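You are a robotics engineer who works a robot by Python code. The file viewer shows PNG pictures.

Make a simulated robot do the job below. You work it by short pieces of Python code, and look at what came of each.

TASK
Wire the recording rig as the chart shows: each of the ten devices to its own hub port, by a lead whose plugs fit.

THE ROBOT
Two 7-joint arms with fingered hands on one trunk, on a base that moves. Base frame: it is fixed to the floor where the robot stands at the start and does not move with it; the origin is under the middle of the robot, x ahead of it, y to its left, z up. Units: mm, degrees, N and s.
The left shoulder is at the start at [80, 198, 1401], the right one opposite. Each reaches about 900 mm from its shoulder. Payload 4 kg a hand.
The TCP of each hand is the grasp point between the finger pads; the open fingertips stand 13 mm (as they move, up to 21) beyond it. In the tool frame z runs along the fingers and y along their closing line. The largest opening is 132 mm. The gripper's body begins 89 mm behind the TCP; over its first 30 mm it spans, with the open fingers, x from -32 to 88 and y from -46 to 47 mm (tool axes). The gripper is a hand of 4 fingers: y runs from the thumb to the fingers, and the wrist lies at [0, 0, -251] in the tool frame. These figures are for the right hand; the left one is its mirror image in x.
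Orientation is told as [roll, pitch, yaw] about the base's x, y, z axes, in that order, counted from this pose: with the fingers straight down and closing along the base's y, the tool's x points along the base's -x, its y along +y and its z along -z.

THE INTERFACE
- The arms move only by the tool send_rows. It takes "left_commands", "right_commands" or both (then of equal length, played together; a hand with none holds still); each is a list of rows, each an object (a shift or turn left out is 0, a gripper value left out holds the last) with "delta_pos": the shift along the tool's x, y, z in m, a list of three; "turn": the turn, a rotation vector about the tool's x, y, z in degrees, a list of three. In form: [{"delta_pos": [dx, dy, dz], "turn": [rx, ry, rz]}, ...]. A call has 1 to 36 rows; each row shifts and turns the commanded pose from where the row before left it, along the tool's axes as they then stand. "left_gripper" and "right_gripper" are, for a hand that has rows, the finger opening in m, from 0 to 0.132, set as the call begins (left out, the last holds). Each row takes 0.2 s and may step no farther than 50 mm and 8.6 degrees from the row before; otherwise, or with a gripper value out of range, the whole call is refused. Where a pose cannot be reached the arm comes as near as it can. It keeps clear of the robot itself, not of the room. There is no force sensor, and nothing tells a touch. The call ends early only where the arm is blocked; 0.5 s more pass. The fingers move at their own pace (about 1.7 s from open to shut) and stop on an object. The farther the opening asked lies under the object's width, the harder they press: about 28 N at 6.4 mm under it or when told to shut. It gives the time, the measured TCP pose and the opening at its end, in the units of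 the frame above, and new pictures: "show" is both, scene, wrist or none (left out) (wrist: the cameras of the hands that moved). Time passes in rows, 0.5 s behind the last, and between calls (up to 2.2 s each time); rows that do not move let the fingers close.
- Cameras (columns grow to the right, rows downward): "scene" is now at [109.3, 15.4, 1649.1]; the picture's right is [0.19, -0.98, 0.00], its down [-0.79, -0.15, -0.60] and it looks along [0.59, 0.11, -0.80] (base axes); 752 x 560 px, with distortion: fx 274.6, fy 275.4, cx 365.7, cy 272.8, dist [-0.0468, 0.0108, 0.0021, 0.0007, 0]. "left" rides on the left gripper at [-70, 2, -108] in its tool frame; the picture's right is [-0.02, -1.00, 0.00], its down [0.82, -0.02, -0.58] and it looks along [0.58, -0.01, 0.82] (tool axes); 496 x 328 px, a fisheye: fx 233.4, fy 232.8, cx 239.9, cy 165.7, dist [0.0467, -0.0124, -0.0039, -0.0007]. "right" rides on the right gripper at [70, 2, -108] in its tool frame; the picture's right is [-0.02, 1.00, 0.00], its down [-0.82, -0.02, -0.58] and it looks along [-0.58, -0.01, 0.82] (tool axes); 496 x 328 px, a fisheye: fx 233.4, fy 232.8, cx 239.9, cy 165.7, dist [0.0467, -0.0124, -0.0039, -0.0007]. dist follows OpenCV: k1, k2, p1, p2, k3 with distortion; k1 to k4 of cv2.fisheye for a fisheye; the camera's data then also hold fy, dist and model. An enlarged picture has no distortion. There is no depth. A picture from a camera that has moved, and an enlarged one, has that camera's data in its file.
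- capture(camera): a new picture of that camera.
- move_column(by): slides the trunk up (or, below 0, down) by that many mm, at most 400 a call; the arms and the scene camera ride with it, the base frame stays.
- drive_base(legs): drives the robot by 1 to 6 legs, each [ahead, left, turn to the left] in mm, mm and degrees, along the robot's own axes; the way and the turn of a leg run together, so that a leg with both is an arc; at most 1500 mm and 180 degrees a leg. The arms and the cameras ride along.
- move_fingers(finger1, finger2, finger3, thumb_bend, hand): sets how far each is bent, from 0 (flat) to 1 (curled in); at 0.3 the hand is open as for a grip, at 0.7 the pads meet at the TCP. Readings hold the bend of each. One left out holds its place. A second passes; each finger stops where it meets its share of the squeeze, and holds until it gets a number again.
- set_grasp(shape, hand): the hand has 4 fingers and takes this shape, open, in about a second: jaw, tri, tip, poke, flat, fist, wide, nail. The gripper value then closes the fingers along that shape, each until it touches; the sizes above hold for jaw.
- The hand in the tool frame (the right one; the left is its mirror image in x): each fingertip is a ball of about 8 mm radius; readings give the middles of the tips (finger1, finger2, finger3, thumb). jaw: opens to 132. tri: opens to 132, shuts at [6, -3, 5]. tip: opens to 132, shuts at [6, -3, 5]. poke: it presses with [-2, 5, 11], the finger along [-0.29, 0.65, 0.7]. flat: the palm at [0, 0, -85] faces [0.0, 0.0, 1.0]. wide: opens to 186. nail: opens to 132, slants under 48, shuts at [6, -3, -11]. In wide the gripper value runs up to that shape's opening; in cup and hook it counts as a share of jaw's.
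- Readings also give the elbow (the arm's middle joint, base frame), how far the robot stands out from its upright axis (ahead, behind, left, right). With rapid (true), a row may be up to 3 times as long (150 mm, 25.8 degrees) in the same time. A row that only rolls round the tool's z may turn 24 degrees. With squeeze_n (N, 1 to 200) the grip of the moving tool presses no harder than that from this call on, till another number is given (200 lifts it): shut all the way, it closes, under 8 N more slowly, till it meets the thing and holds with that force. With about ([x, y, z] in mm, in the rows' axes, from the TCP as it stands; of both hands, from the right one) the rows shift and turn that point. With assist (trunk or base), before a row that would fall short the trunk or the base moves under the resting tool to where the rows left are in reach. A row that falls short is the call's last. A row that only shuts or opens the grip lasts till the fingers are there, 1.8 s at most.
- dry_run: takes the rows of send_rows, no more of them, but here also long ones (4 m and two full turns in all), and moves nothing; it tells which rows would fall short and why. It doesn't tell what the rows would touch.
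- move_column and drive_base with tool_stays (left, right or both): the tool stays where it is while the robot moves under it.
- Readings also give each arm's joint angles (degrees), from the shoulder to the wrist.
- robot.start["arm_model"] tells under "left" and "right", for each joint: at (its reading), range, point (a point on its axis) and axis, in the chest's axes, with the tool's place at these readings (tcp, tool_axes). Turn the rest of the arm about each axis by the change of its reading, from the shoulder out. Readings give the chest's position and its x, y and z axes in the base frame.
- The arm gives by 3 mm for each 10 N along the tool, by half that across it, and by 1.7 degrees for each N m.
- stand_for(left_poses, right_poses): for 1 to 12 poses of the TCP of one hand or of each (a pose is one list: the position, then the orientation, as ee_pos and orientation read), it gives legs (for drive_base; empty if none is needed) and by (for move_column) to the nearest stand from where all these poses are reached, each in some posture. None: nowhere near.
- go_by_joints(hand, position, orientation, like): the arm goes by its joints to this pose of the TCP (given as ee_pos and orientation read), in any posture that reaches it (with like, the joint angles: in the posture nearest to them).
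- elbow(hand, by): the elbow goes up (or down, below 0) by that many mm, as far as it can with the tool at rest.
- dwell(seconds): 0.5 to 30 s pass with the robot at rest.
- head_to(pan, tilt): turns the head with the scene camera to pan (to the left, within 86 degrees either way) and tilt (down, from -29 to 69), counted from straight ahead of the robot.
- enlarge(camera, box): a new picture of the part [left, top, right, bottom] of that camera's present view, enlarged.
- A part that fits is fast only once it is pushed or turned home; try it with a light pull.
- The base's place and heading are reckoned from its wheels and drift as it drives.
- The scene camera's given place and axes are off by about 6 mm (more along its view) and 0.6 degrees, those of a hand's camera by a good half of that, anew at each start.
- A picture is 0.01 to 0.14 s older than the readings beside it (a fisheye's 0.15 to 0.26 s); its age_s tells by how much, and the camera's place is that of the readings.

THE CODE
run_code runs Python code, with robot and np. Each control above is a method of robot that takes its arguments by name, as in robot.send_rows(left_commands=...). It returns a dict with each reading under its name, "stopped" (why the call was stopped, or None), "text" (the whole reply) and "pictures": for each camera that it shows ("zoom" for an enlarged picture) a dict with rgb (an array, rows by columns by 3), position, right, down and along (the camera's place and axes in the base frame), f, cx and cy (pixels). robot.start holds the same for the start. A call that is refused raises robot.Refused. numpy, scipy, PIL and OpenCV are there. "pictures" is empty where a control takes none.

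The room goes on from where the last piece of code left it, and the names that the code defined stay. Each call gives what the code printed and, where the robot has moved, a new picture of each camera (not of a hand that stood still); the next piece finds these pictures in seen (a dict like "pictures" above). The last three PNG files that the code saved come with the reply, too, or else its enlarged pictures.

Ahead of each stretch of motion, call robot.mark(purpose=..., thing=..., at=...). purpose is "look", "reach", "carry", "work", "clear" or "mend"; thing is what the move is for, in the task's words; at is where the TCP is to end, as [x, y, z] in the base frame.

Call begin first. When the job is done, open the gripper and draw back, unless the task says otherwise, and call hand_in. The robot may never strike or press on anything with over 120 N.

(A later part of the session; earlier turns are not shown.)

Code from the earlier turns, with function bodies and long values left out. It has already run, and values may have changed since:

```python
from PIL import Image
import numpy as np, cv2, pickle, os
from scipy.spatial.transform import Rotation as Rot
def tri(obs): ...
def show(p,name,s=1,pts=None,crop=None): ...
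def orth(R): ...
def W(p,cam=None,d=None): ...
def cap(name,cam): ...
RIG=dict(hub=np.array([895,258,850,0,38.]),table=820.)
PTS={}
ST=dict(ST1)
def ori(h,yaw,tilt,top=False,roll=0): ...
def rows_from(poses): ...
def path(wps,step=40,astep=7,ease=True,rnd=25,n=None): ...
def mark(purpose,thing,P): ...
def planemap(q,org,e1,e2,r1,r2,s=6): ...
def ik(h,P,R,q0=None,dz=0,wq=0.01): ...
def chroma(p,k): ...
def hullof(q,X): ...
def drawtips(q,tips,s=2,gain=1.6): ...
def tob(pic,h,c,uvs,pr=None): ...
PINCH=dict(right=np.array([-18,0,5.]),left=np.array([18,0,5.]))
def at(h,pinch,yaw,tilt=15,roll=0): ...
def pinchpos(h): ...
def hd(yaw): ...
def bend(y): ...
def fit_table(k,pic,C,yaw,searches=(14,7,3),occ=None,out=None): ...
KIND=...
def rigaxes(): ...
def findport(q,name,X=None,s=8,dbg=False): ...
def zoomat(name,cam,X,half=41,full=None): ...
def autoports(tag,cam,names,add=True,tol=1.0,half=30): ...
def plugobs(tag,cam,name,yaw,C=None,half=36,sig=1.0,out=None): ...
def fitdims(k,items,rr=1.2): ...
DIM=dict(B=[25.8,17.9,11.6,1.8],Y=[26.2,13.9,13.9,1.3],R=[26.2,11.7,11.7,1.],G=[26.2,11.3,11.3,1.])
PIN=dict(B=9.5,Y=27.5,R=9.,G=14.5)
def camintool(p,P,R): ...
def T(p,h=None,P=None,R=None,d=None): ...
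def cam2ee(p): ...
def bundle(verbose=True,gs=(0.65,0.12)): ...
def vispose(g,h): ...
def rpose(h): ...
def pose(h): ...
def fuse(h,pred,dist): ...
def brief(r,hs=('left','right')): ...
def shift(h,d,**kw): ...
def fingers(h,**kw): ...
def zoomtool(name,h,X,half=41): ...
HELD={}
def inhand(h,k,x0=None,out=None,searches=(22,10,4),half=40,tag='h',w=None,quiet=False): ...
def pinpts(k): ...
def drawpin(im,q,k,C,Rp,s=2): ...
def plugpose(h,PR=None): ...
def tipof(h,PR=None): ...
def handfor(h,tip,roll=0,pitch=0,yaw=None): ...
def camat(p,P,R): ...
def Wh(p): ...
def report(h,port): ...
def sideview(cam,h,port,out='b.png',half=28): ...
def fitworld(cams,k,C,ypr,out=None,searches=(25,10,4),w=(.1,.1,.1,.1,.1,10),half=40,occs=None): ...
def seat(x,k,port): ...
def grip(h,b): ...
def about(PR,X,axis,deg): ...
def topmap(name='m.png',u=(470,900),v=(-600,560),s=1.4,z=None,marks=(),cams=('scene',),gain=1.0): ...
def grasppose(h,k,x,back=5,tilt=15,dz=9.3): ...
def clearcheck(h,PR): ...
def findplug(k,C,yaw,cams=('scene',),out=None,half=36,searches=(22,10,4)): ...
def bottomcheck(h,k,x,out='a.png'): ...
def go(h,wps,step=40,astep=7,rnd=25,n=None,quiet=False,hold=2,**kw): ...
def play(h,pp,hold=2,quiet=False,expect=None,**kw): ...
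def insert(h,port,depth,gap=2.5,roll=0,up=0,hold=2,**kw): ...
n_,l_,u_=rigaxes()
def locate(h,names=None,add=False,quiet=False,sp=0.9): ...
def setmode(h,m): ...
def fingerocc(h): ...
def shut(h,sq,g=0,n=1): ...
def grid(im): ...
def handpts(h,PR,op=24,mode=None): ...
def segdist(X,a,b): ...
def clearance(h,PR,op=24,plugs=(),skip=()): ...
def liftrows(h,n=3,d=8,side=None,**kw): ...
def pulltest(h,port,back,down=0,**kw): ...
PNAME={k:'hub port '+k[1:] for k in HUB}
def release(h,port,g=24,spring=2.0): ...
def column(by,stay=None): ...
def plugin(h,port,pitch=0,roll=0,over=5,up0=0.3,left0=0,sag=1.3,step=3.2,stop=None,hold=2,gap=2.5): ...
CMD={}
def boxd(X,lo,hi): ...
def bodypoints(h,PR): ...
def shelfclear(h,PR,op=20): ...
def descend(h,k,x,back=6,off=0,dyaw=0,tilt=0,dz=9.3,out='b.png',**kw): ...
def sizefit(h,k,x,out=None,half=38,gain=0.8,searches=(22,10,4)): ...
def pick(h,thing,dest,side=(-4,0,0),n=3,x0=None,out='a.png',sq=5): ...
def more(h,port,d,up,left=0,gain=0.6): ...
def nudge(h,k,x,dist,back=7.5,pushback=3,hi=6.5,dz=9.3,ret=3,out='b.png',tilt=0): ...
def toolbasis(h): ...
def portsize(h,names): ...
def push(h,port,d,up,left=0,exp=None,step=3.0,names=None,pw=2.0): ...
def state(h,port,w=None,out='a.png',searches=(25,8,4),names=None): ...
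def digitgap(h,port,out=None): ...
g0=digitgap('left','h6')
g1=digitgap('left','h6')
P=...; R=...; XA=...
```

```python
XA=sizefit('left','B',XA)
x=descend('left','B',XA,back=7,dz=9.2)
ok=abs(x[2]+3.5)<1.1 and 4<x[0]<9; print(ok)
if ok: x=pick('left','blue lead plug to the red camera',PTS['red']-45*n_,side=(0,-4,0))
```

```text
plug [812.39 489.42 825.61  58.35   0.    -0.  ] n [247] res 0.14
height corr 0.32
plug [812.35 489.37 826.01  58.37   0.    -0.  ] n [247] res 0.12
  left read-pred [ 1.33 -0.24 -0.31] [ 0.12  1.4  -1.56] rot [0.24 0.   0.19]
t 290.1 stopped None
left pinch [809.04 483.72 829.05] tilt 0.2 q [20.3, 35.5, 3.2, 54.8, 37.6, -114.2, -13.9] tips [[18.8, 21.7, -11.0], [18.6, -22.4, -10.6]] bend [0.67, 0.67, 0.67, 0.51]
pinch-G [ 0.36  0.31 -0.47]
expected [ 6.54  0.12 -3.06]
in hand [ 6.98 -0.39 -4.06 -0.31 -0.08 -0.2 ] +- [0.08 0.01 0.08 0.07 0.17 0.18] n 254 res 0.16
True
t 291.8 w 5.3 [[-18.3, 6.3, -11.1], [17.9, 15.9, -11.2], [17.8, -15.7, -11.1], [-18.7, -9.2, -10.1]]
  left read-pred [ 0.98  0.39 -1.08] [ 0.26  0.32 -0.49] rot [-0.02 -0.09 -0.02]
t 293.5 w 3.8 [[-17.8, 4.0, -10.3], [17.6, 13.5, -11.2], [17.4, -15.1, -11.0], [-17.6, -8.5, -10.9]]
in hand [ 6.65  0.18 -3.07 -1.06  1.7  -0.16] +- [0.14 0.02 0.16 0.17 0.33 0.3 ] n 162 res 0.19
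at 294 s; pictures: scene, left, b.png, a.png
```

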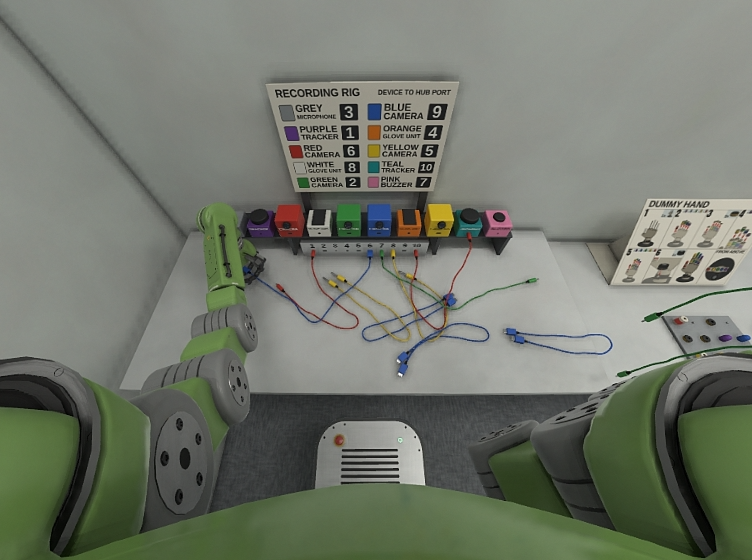

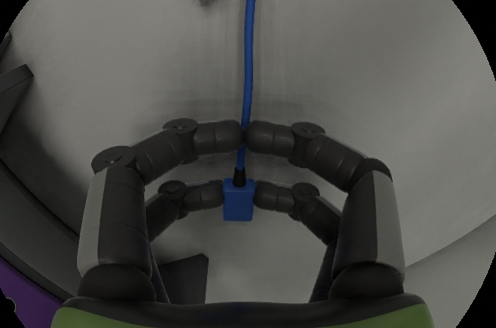

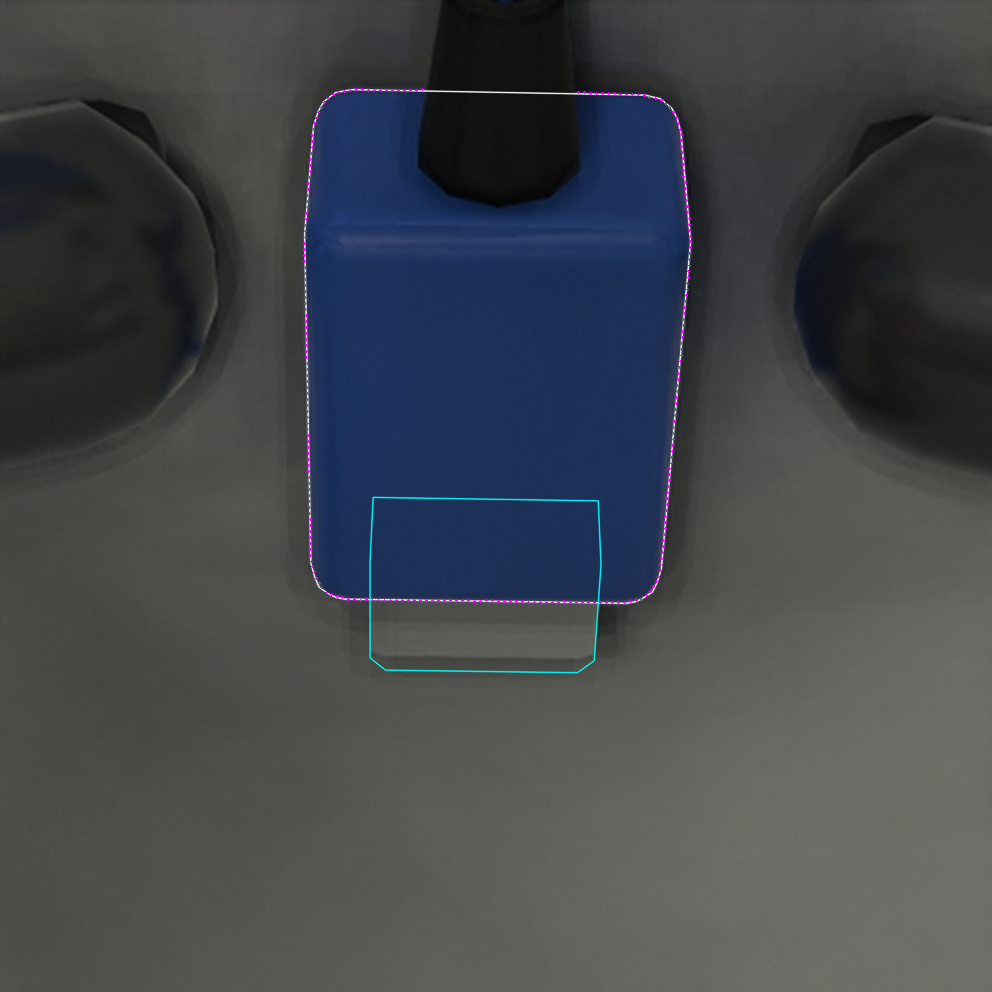

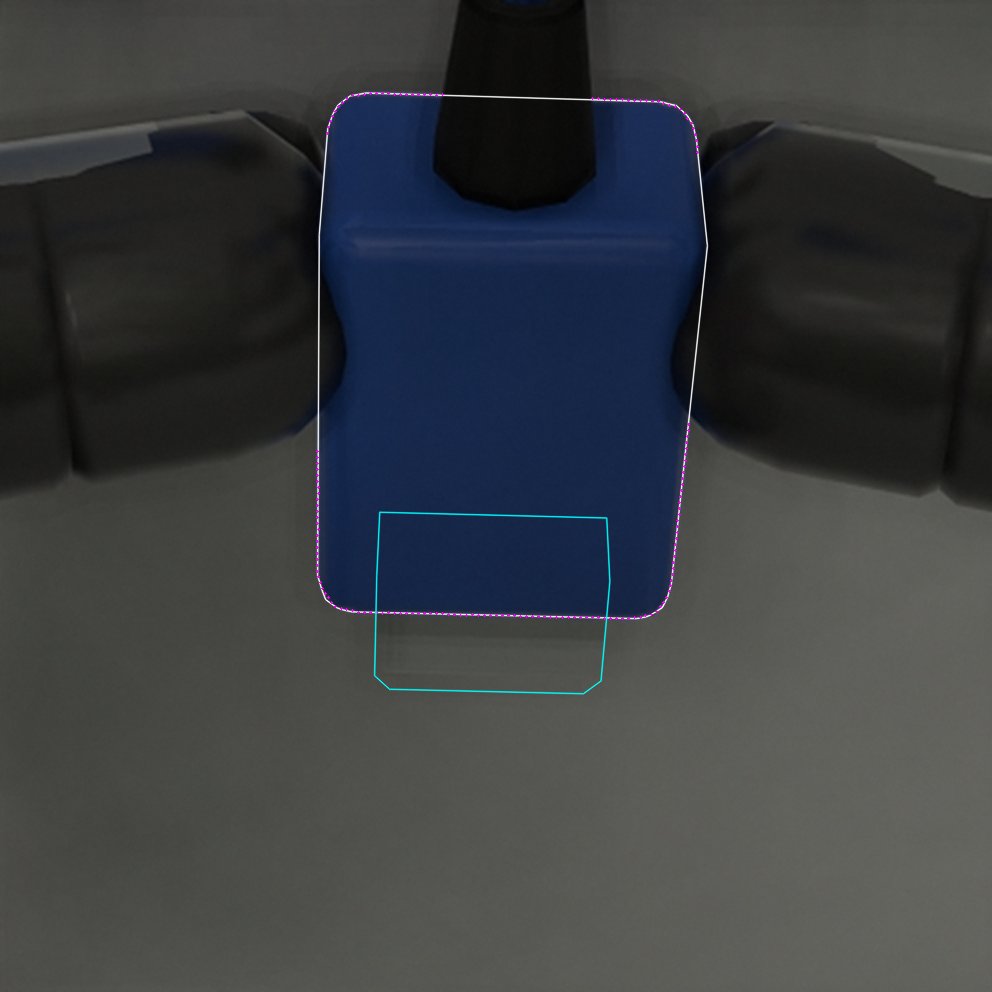

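```python
def small(n,px=620):
    im=Image.open(n); s=px/im.size[1]
    if s<1: im.resize((int(im.size[0]*s),px),Image.LANCZOS).save(n)
_inhand=inhand
def inhand(h,k,x0=None,out=None,**kw):
    x=_inhand(h,k,x0,out=out,**kw)
    if out: small(out)
    return x
_fitworld=fitworld
def fitworld(cams,k,C,ypr,out=None,**kw):
    x=_fitworld(cams,k,C,ypr,out,**kw)
    if out: small(out,500)
    return x
tgt=handfor('left',PTS['red']-10*n_,pitch=1.2); print(ik('left',*handfor('left',PTS['red']+11*n_,pitch=1.2)))
mark('carry','blue lead plug to the red camera',tgt[0])
r=go('left',[at('left',[800,430,910],35,0),(tgt[0]+[-14,12,-2],orth(tgt[1]*0.9+pose('left')[1]*0.1)),tgt],step=32,rnd=25,hold=3)
e=state('left','red')
```

```text
(array([   4.7 ,   40.34,    9.62,   57.4 ,   52.3 , -137.94,  -41.83]), np.float64(0.0011840478223168333))
  left read-pred [-0.7   0.09 -0.34] [-1.69  1.99 -0.89] rot [0.11 0.03 0.29]
t 296.6 stopped None
left pinch [847.32 327.56 940.43] tilt 0.6 q [4.9, 32.5, 15.6, 62.8, 57.4, -144.8, -36.6] tips [[17.6, 13.5, -11.2], [17.4, -15.1, -11.0]] bend [0.76, 0.72, 0.72, 0.61]
in hand [ 6.68  0.35 -2.8  -0.36  1.88 -0.19] +- [0.15 0.02 0.16 0.17 0.34 0.29] n 161 res 0.17
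locate ['h4', 'h5', 'grey', 'red', 'green'] corr [-0.65 -0.49  0.63  0.05 -0.13 -0.02] +- [0.09 0.1  0.11] max res 1.2
tip-port (in,left,up) [-11.5    0.88   0.62] yaw 1.0 pitch 1.5 roll 0.1
pinch [846.65 327.06 941.1 ] tips [[-18.3, 5.0, -11.2], [17.6, 13.5, -11.2], [17.4, -15.1, -11.0], [-19.1, -8.6, -9.2]]
at 297 s; pictures: scene, left, a.png
```

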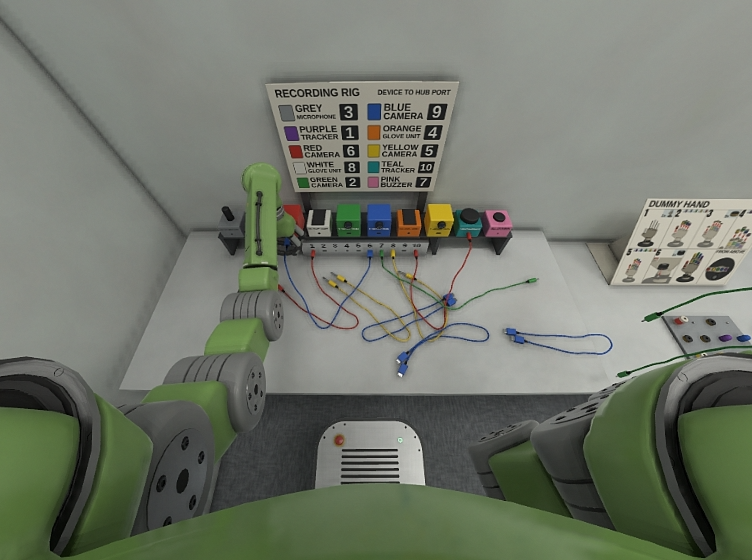

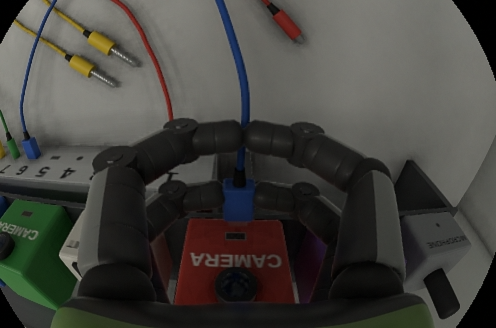

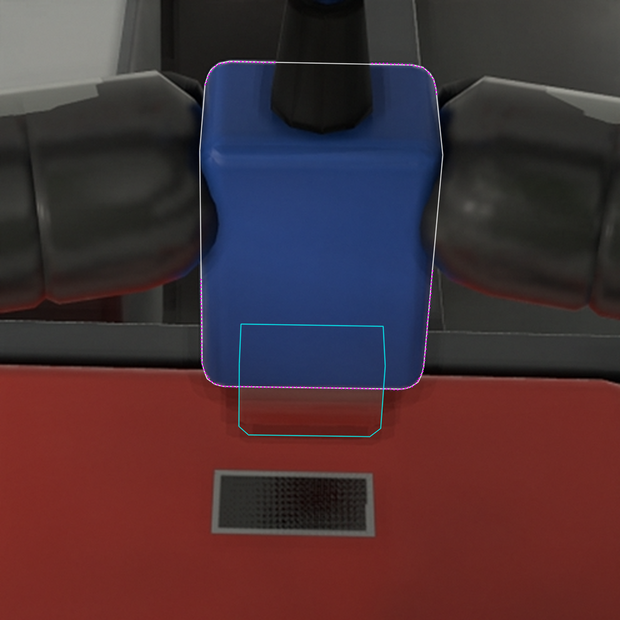

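```python
def plugin(h,port,pitch=0,roll=0,over=7,up0=0.0,left0=0,sag=1.8,step=3.2,stop=None,hold=2,gap=2.5,mid=0.6):
    k,x=HELD[h]; D=PIN[k]; X=PTS[port]+up0*u_+left0*l_; arm=x[0]+DIM[k][0]/2+D
    H=lambda d,u:handfor(h,X+d*n_+u*u_,roll,pitch); rise=arm*np.sin(np.radians(pitch))
    mark('work','lead plug into '+PNAME[port],H(D,rise)[0])
    a=H(-gap,0); ds=[-gap,3,D,D+over]; us=[0,0,rise+mid,rise+sag]; end=D+over if stop is None else stop
    dd=np.linspace(-gap,end,int(np.ceil((end+gap)/step))+1)
    pp=path([pose(h),a],step=6,astep=3,ease=False)+[a]+[H(d,np.interp(d,ds,us)) for d in dd[1:]]
    r=play(h,pp,hold,expect=H(min(D+1.5,end),np.interp(min(D,end),ds,us))); print('chest',ST['chest axes'][2]); CMD[h]=pp[-1]; return r
r=plugin('left','red',pitch=1.0,over=7.5)
e=state('left','red'); print('cmd-actual',CMD['left'][0]-pose('left')[0])
```

```text
left read-pred [ 1.13  1.29 -1.32] [ 1.14  1.41 -1.43] rot [-0.22  0.39 -0.41]
t 299.3 stopped None
left pinch [869.74 326.92 941.1 ] tilt 1.3 q [4.8, 41.2, 9.7, 55.4, 52.2, -137.6, -43.3] tips [[17.7, 14.9, -10.9], [17.5, -14.2, -11.5]] bend [0.76, 0.72, 0.72, 0.61]
chest [-0.0004, -0.0012, 1.0]
in hand [ 5.59 -0.01 -2.94 -0.19  0.97 -0.36] +- [0.14 0.01 0.15 0.15 0.31 0.28] n 165 res 0.19
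locate ['h3', 'h4', 'h5', 'grey', 'green'] corr [-0.61  0.1   0.19  0.04 -0.16 -0.01] +- [0.09 0.24 0.1 ] max res 1.4
tip-port (in,left,up) [9.83 0.1  0.01] yaw -0.2 pitch -0.1 roll -0.3
pinch [869.1  327.01 941.34] tips [[-18.3, 5.0, -11.2], [17.7, 14.9, -10.9], [17.5, -14.2, -11.5], [-19.1, -8.6, -9.2]]
cmd-actual [ 6.1  -0.78  1.63]
at 299 s; pictures: scene, left, a.png
```

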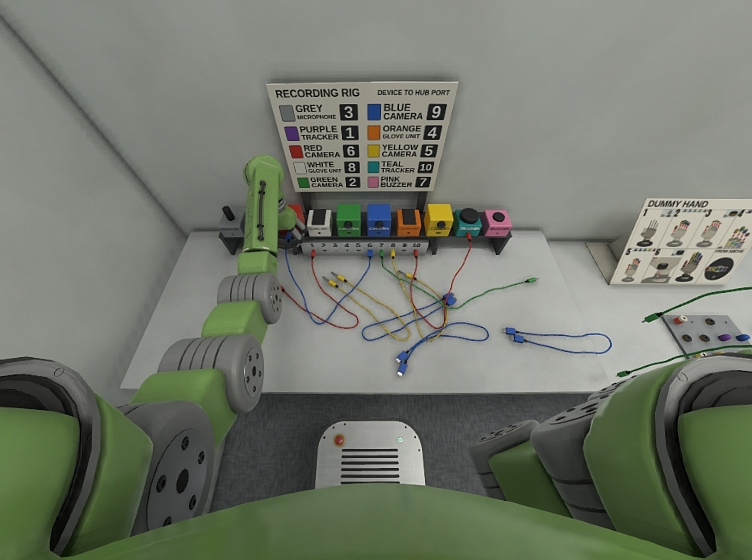

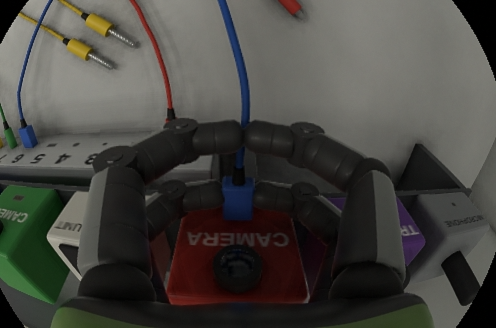

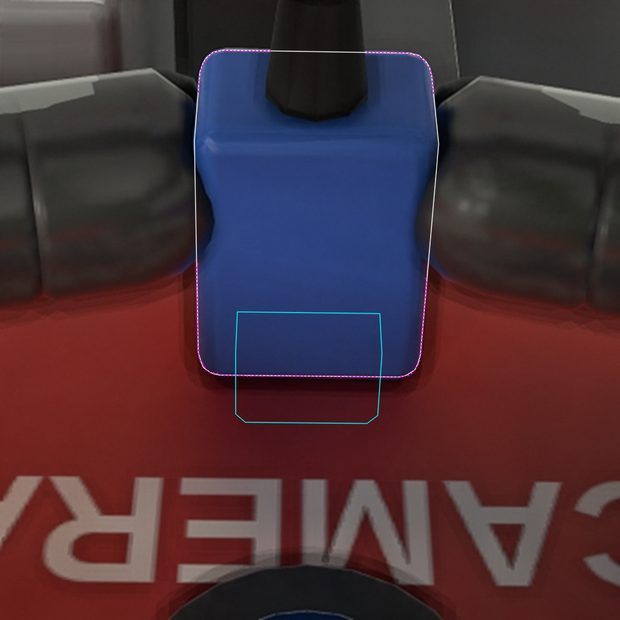

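```python
e1=pulltest('left','red',9.3,2.3)
if e1[0]>e[0]-0.7:
    XA=findplug('R',[762,366],35,cams=('left',),half=25,searches=(60,25,10,4))
    p0=release('left','red',g=26)
    G=XA[:3]-6*hd(XA[3]); G[2]=RIG['table']+9.3
    mark('reach','free plug of the second red lead',at('left',G,XA[3],0)[0])
    r=go('left',[at('left',p0+[-12,2,24],0,0),at('left',[800,395,950],20,0),at('left',G+[-8,22,50],XA[3],0),at('left',G+[0,0,20],XA[3],0)],step=30,rnd=25,hold=3,gl=23)
    locate('left'); XA=sizefit('left','R',XA,out='b.png')
```

```text
left read-pred [ 0.25 -0.19 -1.09] [-0.41  1.09 -1.88] rot [-0.15 -0.17  0.14]
chest [0.0029, -0.0003, 1.0]
in hand [ 5.91  0.17 -2.74 -0.21  0.08 -0.42] +- [0.15 0.02 0.17 0.17 0.33 0.3 ] n 158 res 0.22
locate ['h3', 'h4', 'h5', 'grey', 'green'] corr [-0.63 -0.41  1.04  0.02 -0.09  0.01] +- [0.08 0.24 0.09] max res 0.8
tip-port (in,left,up) [9.16 0.2  0.47] yaw -0.1 pitch -0.8 roll -0.5
pinch [868.08 326.88 941.82] tips [[-18.3, 5.0, -11.2], [17.8, 14.0, -11.7], [17.5, -14.2, -11.5], [-19.1, -8.6, -9.2]]
plug [758.7  365.96 826.21  45.85   0.    -0.  ] n [148] res 0.29
t 303.8 w 26.0 [[-17.9, 20.9, -10.8], [17.9, 21.5, -11.4], [17.7, -22.1, -11.3], [-19.5, -21.0, -10.0]]
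  left read-pred [-0.27  1.26 -0.41] [-2.34  1.63 -0.53] rot [ 0.33  0.23 -0.31]
t 306.7 stopped None
left pinch [753.76 362.5  849.32] tilt 0.4 q [8.6, 12.5, 16.4, 77.3, 49.9, -134.8, -2.8] tips [[17.4, 19.1, -10.8], [18.0, -19.2, -10.4]] bend [0.69, 0.69, 0.69, 0.53]
no ports seen
plug [758.99 366.21 825.56  45.96   0.    -0.  ] n [203] res 0.20
height corr 0.52
plug [758.92 366.13 826.21  45.95   0.    -0.  ] n [203] res 0.22
at 307 s; pictures: scene, left, a.png, b.png
```

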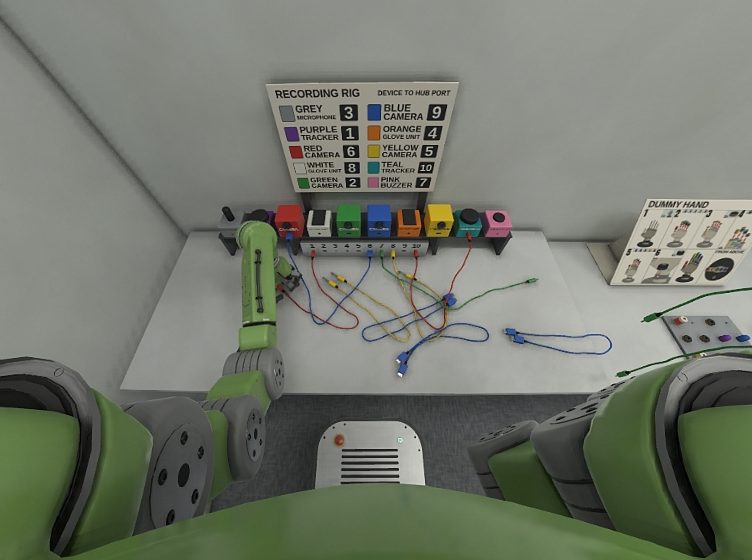

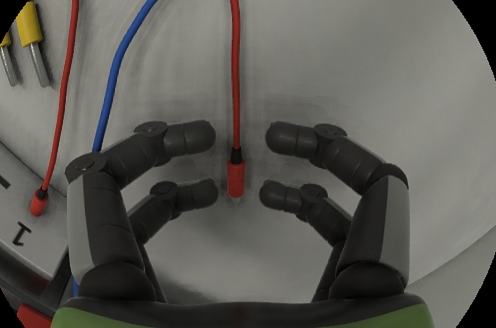

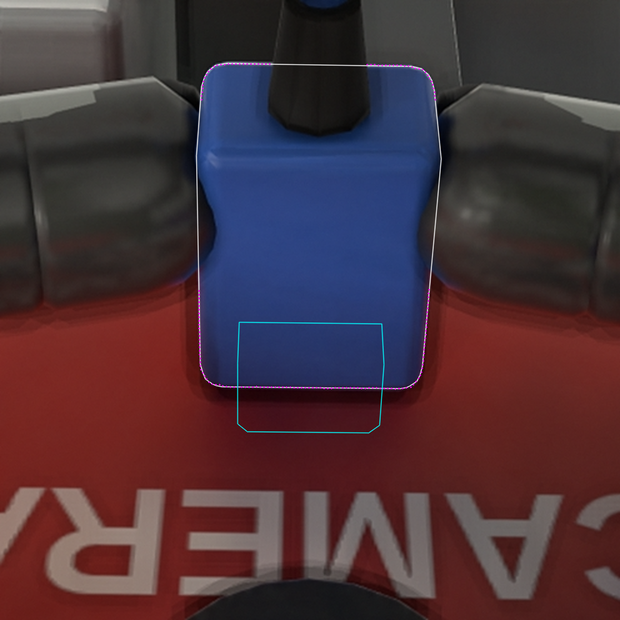

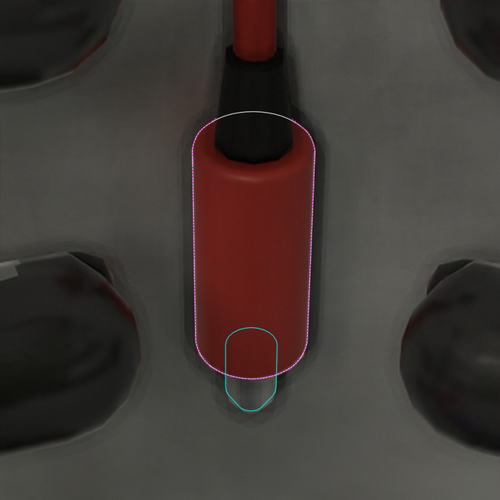

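```python
x=descend('left','R',XA,back=5.5,dz=9.1,out=None)
ok=abs(x[2]+3.3)<1.0 and 3.5<x[0]<8; print(ok)
if ok: x=pick('left','second red lead plug to the purple tracker',PTS['purple']-45*n_,side=(1,4,0),out='b.png')
if ok and x is not None and 3<x[0]<10 and abs(x[2]+3.2)<2.2 and abs(x[4])<7:
    tgt=handfor('left',PTS['purple']-7*n_,pitch=2)
    mark('carry','second red lead plug to the purple tracker',tgt[0])
    r=go('left',[at('left',[775,415,895],25,0),(tgt[0]+[-18,3,-3],orth(tgt[1]*0.9+pose('left')[1]*0.1)),tgt],step=30,rnd=25,hold=3)
    e=state('left','purple')
```

```text
left read-pred [0.74 0.66 0.39] [ 1.49  0.2  -0.1 ] rot [-0.11 -0.12  0.09]
t 308.0 stopped None
left pinch [755.63 362.44 829.49] tilt 0.2 q [8.7, 13.5, 13.6, 75.7, 46.3, -128.6, -6.4] tips [[17.4, 19.1, -10.8], [18.0, -19.2, -10.4]] bend [0.69, 0.69, 0.69, 0.53]
pinch-G [0.53 0.26 0.08]
expected [ 4.94  0.2  -3.28]
in hand [ 5.81  0.83 -3.51 -0.06  0.91  0.  ] +- [0.13 0.01 0.14 0.06 0.29 0.1 ] n 205 res 0.10
True
t 309.7 w 0.6 [[-17.4, 6.1, -9.4], [17.7, 10.9, -10.2], [18.1, -11.2, -11.1], [-19.1, -7.9, -10.0]]
  left read-pred [ 1.53 -1.29 -1.99] [ 0.38 -0.16 -1.87] rot [ 0.02  0.08 -0.03]
t 311.3 w 0.0 [[-18.6, 4.6, -10.0], [17.3, 9.7, -11.7], [17.9, -10.1, -12.5], [-19.4, -7.8, -10.4]]
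in hand [ 5.44  0.5  -3.46 -0.73  2.82 -0.  ] +- [0.4  0.02 0.45 0.1  0.81 0.1 ] n 99 res 0.23
  left read-pred [ 0.04  0.33 -1.24] [ 0.02  1.76 -0.63] rot [-0.21 -0.02  0.04]
t 313.8 stopped None
left pinch [854.48 419.05 940.35] tilt 0.8 q [14.3, 39.7, 10.1, 57.8, 53.1, -138.8, -51.0] tips [[17.3, 9.7, -11.7], [17.5, -10.9, -12.1]] bend [0.75, 0.74, 0.74, 0.61]
in hand [ 5.49  0.39 -3.3  -0.59  2.58 -0.  ] +- [0.37 0.02 0.41 0.1  0.74 0.1 ] n 102 res 0.23
locate ['h2', 'h3', 'h4', 'h5', 'purple', 'white'] corr [ 0.13 -1.41  0.56  0.03 -0.02  0.05] +- [0.22 0.09 0.19] max res 0.7
tip-port (in,left,up) [-6.79 -0.66  0.01] yaw 0.2 pitch 1.8 roll -0.2
pinch [854.6  417.65 940.92] tips [[-18.6, 4.6, -10.0], [17.3, 9.7, -11.7], [17.5, -10.9, -12.1], [-19.4, -7.8, -10.4]]
at 314 s; pictures: scene, left, b.png, a.png
```

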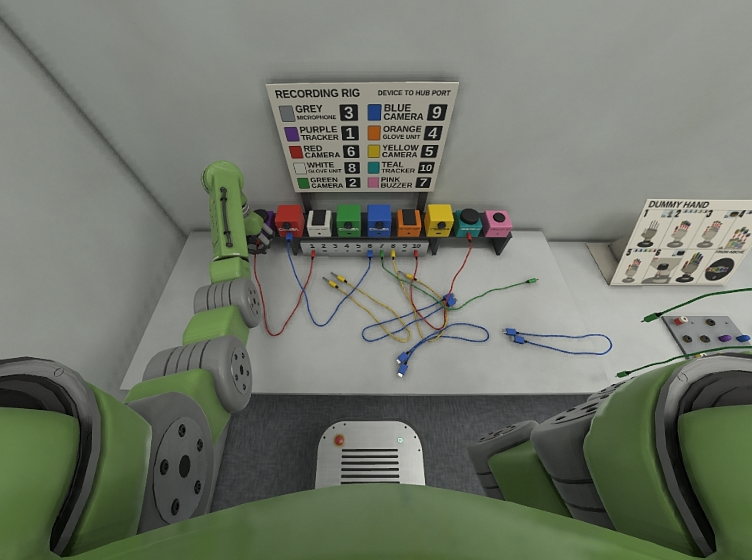

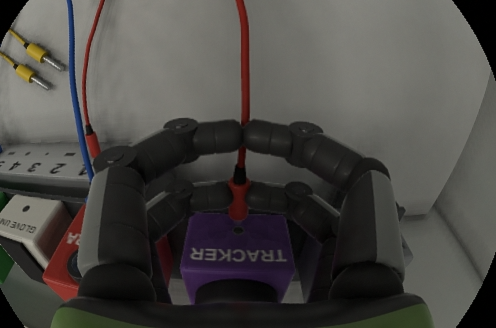

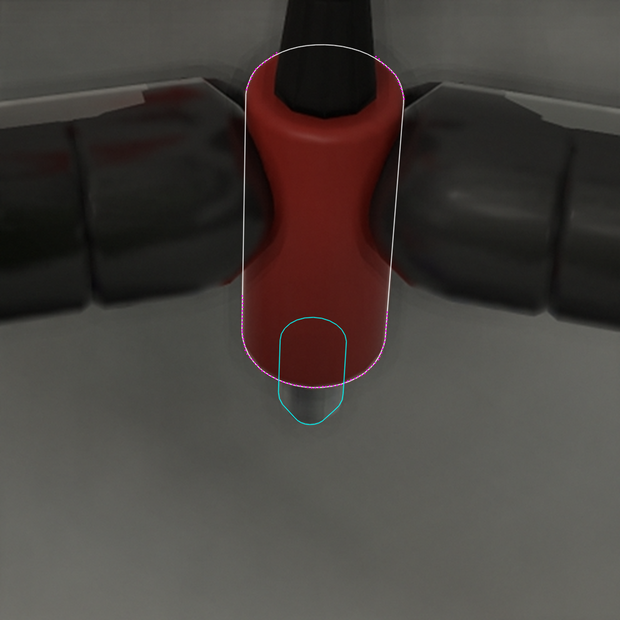

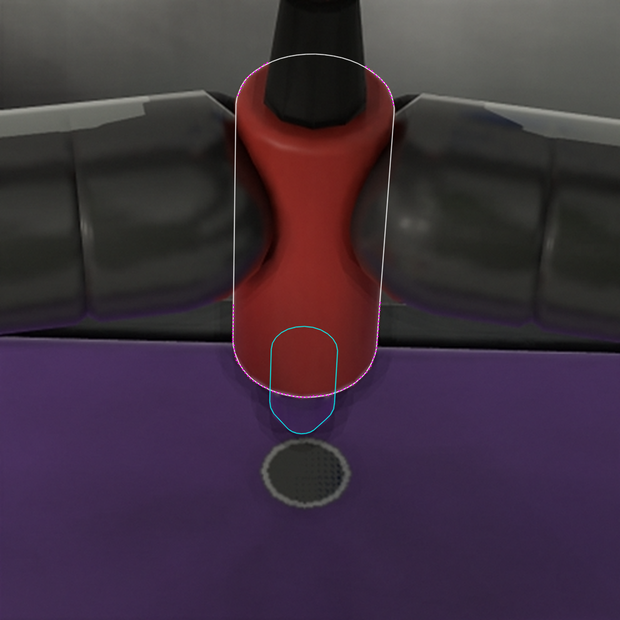

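```python
r=plugin('left','purple',pitch=1.8,over=7.5,sag=2.0,mid=0.2)
e=state('left','purple'); print('cmd-actual',CMD['left'][0]-pose('left')[0])
```

```text
left read-pred [ 0.5   0.29 -0.1 ] [ 0.5   1.28 -0.94] rot [-0.06  0.24  0.22]
t 315.9 stopped None
left pinch [871.46 418.63 941.65] tilt 1.0 q [13.8, 46.3, 5.9, 51.6, 48.4, -132.4, -55.1] tips [[17.6, 9.6, -10.4], [17.7, -9.6, -12.3]] bend [0.75, 0.74, 0.74, 0.61]
chest [0.0004, -0.0005, 1.0]
in hand [ 4.64  0.14 -3.74 -1.13  1.14 -0.  ] +- [0.44 0.02 0.49 0.11 0.84 0.1 ] n 95 res 0.27
locate ['h2', 'h3', 'h4', 'h5', 'white'] corr [-0.06 -0.08  0.26 -0.01 -0.07  0.  ] +- [0.32 0.37 0.3 ] max res 0.7
tip-port (in,left,up) [ 9.14 -0.02 -0.01] yaw -0.3 pitch 0.2 roll -0.1
pinch [871.4  418.55 941.93] tips [[-18.6, 4.6, -10.0], [17.6, 9.6, -10.4], [17.7, -9.6, -12.3], [-19.4, -7.8, -10.4]]
cmd-actual [ 5.83 -0.34  1.77]
at 316 s; pictures: scene, left, a.png
```

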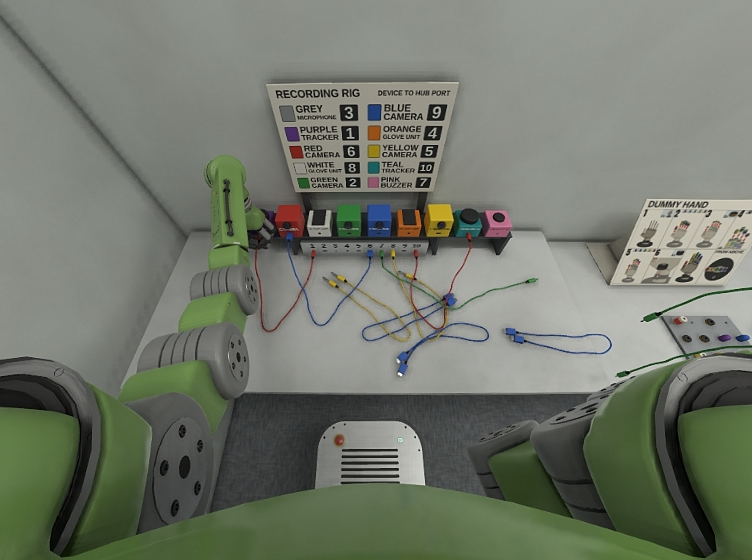

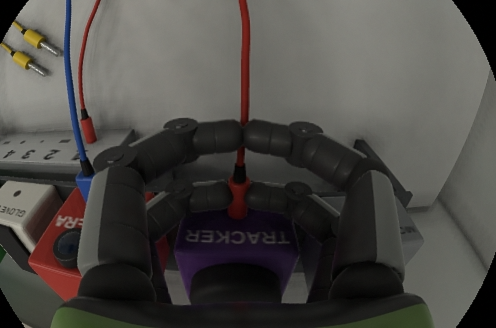

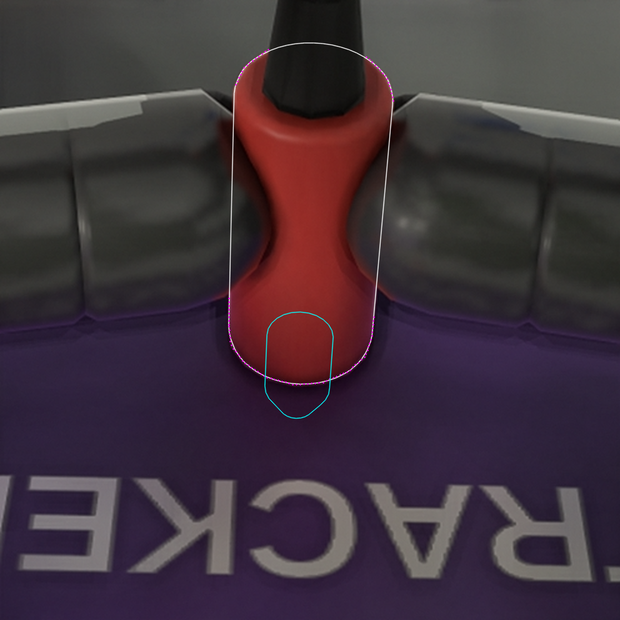

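```python
e1=pulltest('left','purple',8.7,2.3)
if e1[0]>e[0]-0.9:
    p0=release('left','purple',g=23)
    r=go('left',[at('left',p0+[-12,2,24],0,0),at('left',p0+[-60,30,28],10,0)],step=26,rnd=15,hold=1)
def dry(h,wps,**kw):
    pp=path([pose(h)]+wps,**kw); rows=rows_from(pp); print(len(rows),'rows')
    if len(rows)>36: rows=rows_from(path([pose(h)]+wps,n=36,**kw))
    d=robot.dry_run(**{h+'_commands':rows}); print(d['text'][:500]); return pp
W1=at('right',[640,-250,1255],50,20,roll=-28); W2=at('right',[640,20,1255],65,30,roll=-15); W3=at('right',[585,205,1235],75,30,roll=-10)
for w in(W1,W2,W3): print(ik('right',*w))
pp=dry('right',[W1,W2,W3],step=40,rnd=80)
print(ik('right',*at('right',[548,120,840],75,0)),ik('left',*at('left',[590,270,829.5],70,0)),ik('left',*at('left',[520,400,829.5],90,0)),ST['left_elbow'])
```

```text
left read-pred [ 1.26  0.09 -0.83] [ 0.98  1.2  -1.58] rot [-0.03 -0.34 -0.04]
chest [0.0035, 0.0001, 1.0]
in hand [ 5.21  0.27 -3.43 -0.73  0.27 -0.  ] +- [0.39 0.02 0.44 0.11 0.73 0.1 ] n 100 res 0.29
locate ['h2', 'h3', 'h4', 'h5', 'white'] corr [-1.17 -0.46  0.56 -0.02 -0.06 -0.02] +- [0.34 0.38 0.31] max res 0.8
tip-port (in,left,up) [8.67 0.04 0.32] yaw 0.0 pitch -0.3 roll -0.1
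pinch [870.34 418.37 942.1 ] tips [[-18.1, 5.9, -9.7], [17.6, 9.6, -10.4], [17.9, -10.9, -10.9], [-19.4, -7.8, -10.4]]
t 319.7 w 23.2 [[-17.8, 19.5, -11.3], [17.3, 20.0, -11.1], [17.8, -19.7, -11.2], [-18.1, -18.8, -11.3]]
  left read-pred [-1.67  1.5   0.2 ] [-0.69  1.78 -1.36] rot [ 0.35  0.23 -0.13]
t 321.0 stopped None
left pinch [807.78 449.14 969.75] tilt 0.4 q [18.3, 26.2, 27.1, 62.3, 65.9, -155.2, -32.2] tips [[17.3, 20.0, -11.1], [18.7, -18.9, -11.0]] bend [0.69, 0.68, 0.69, 0.53]
(array([  37.05,  -31.48,   95.  ,   93.99,   98.56, -164.  ,  -88.27]), np.float64(27.786044700595784))
(array([  -6.09,  -33.95,   95.  ,   96.24,   98.16, -164.  ,  -59.45]), np.float64(29.498894562399133))
(array([ -41.38,  -19.66,   95.  ,   76.43,   84.75, -164.  ,  -44.33]), np.float64(10.481998113482515))
21 rows
right hand would fall short: row 1, 2, 3, 4, 5, 6, 7, 8, 9, 10, 11, 12, 13, 14, 18, 19 (row 1: joint 3, 6 at its end (1 is at the shoulder); short by 23.0 mm and 2.0 degrees; the last pose is in reach with the trunk moved by 50.0 mm; with assist the robot looks for a place from which the rows are in reach)
right fingertips at the last pose, as now bent (base frame): [[527.0, 284.0, 1216.0], [527.0, 316.0, 1234.0], [539.0, 315.0, 1236.0], [540.0, 282.0, 1218.0]]
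(array([ -41.1 ,  -34.4 ,   66.41,   66.3 ,   41.93, -121.84,  -82.05]), np.float64(0.0068948910137587496)) (array([  -5.19,  -23.73,   30.74,   99.48,   50.72, -135.4 ,   35.95]), np.float64(0.004418532667379592)) (array([  24.37,  -29.98,   27.64,  108.55,   50.41, -134.97,   26.1 ]), np.float64(0.0039597100324657)) [436.1, 447.1, 1109.1]
at 321 s; pictures: scene, left, a.png
```

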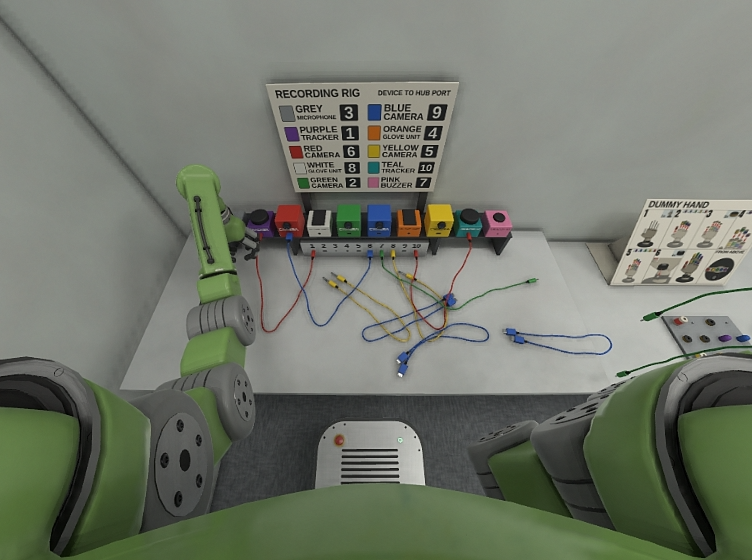

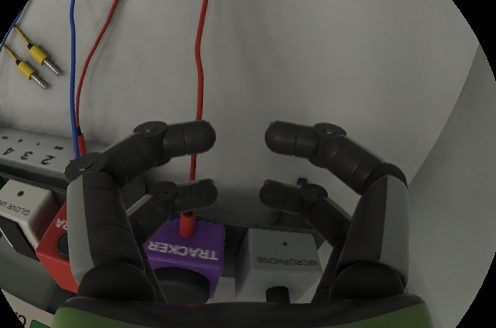

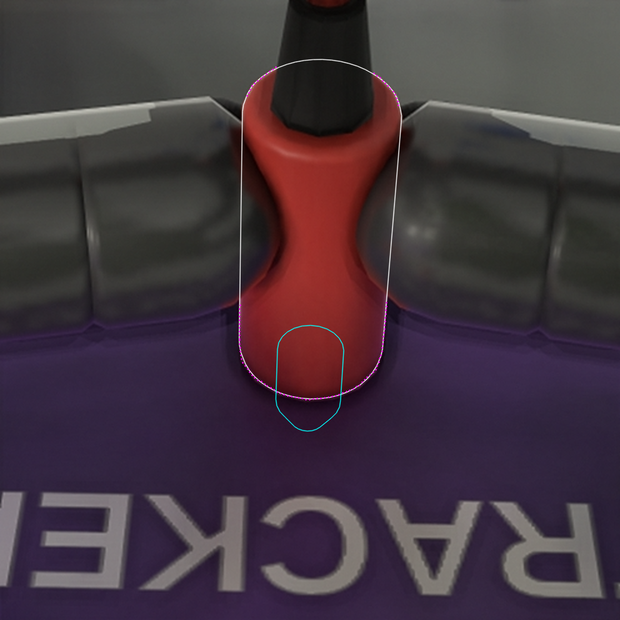

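```python
def greenblobs(p):
    c=chroma(p,'G'); return c
qs=W(cap('s','scene')); qr=Wh(cap('r','right'))
print(tri([(qs,(624,374)),(qr,(364,87))]) if True else None)
show(qr,'a.png',s=1.5)
SH=np.array([295,-113.])
def arc(ang,rad,z,yaw,al):
    d=hd(ang); Q=Rot.from_rotvec(np.radians(al)*np.array([d[1],-d[0],0])).as_matrix(); R=Q@ori('right',yaw,0)
    return np.r_[SH+rad*d[:2],z]-R@PINCH['right'],R
ws=[arc(-35,480,1250,48,36),arc(0,480,1250,58,38),arc(25,470,1250,66,38),arc(46,455,1235,75,36)]
for w in ws: print((w[0]+w[1]@PINCH['right']).round(0),ik('right',*w))
pp=dry('right',ws,step=40,rnd=80)
```

```text
(array([ 468.39, -492.57,  948.05]), [13.78, 13.78])
[ 688. -388. 1250.] (array([  37.38,   -2.95,   89.71,   64.83,   68.05, -155.42, -107.9 ]), np.float64(0.0023896740591217614))
[ 775. -113. 1250.] (array([   2.15,   -8.6 ,   92.6 ,   66.52,   61.36, -147.68,  -89.35]), np.float64(0.0039209103934238956))
[ 721.   86. 1250.] (array([ -23.19,  -12.84,   95.  ,   68.54,   61.52, -148.13,  -71.8 ]), np.float64(0.004925447527236607))
[ 611.  214. 1235.] (array([ -44.49,  -17.19,   95.  ,   72.5 ,   64.62, -152.13,  -56.31]), np.float64(0.00607659492316842))
24 rows
right hand would fall short: row 1 (row 1: joint 3, 6 at its end (1 is at the shoulder); short by 22.0 mm and 1.0 degrees; another posture of the arm reaches the last pose; with assist the robot looks for a place from which the rows are in reach)
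right fingertips at the last pose, as now bent (base frame): [[551.0, 300.0, 1214.0], [551.0, 330.0, 1233.0], [563.0, 328.0, 1237.0], [564.0, 297.0, 1218.0]]
at 324 s; pictures: scene, a.png
```

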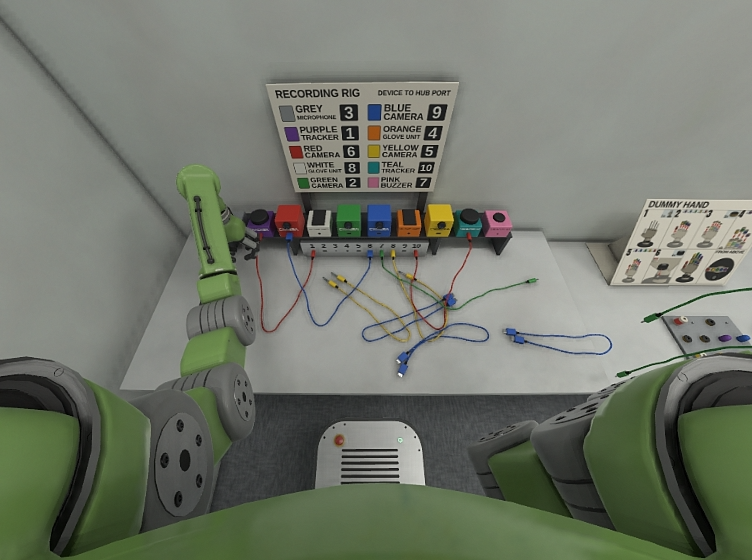

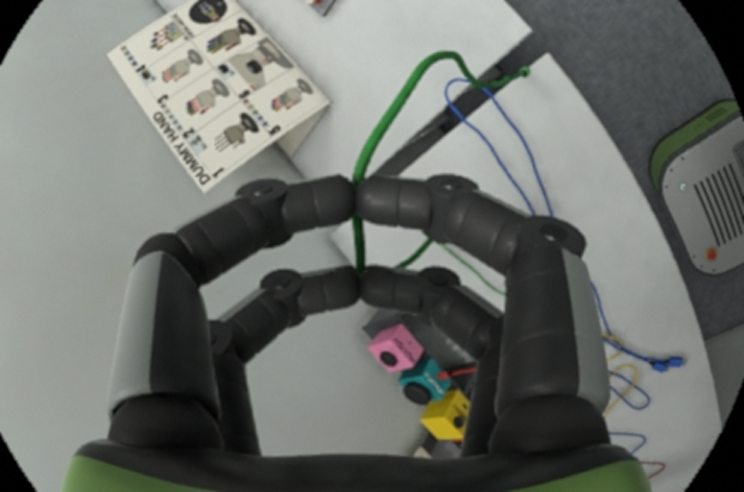

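```python
print(tri([(qs,(624,374)),(qr,(350,48))]))
for first in (arc(-60,485,1240,42,36),arc(-58,490,1235,42,38),arc(-55,500,1230,44,38)):
    ws=[first,arc(-30,490,1235,50,37),arc(0,480,1235,58,37),arc(25,470,1235,66,37),arc(46,455,1235,75,36)]
    pp=dry('right',ws,step=40,rnd=80)
print(pose('right')[0],rpose('right')[0])
```

```text
(array([ 470.47, -554.12,  878.31]), [1.06, 1.06])
25 rows
every row is in reach
right fingertips at the last pose, as now bent (base frame): [[551.0, 300.0, 1215.0], [551.0, 330.0, 1233.0], [564.0, 328.0, 1237.0], [564.0, 297.0, 1218.0]]
25 rows
every row is in reach
right fingertips at the last pose, as now bent (base frame): [[551.0, 299.0, 1215.0], [551.0, 330.0, 1234.0], [563.0, 328.0, 1237.0], [564.0, 296.0, 1218.0]]
25 rows
every row is in reach
right fingertips at the last pose, as now bent (base frame): [[551.0, 300.0, 1214.0], [551.0, 330.0, 1233.0], [563.0, 329.0, 1237.0], [564.0, 297.0, 1218.0]]
[ 496.03 -537.12 1235.93] [ 495.03 -538.04 1234.6 ]
at 324 s; pictures: scene
```

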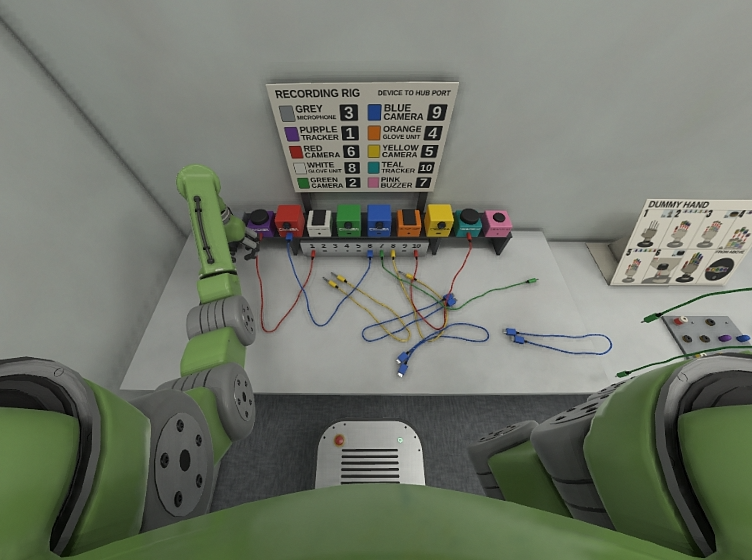

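```python
topmap('m.png',u=(440,900),v=(-640,740),s=1.2)
p=cap('_s','scene'); show(p,'s.png',2)
print(pinchpos('right'),pinchpos('left'),ST['chest position'])
```

```text
[ 505.44 -520.61 1245.46] [807.78 449.14 969.75] [196.1, 122.9, 1333.2]
at 324 s; pictures: m.png, s.png
```

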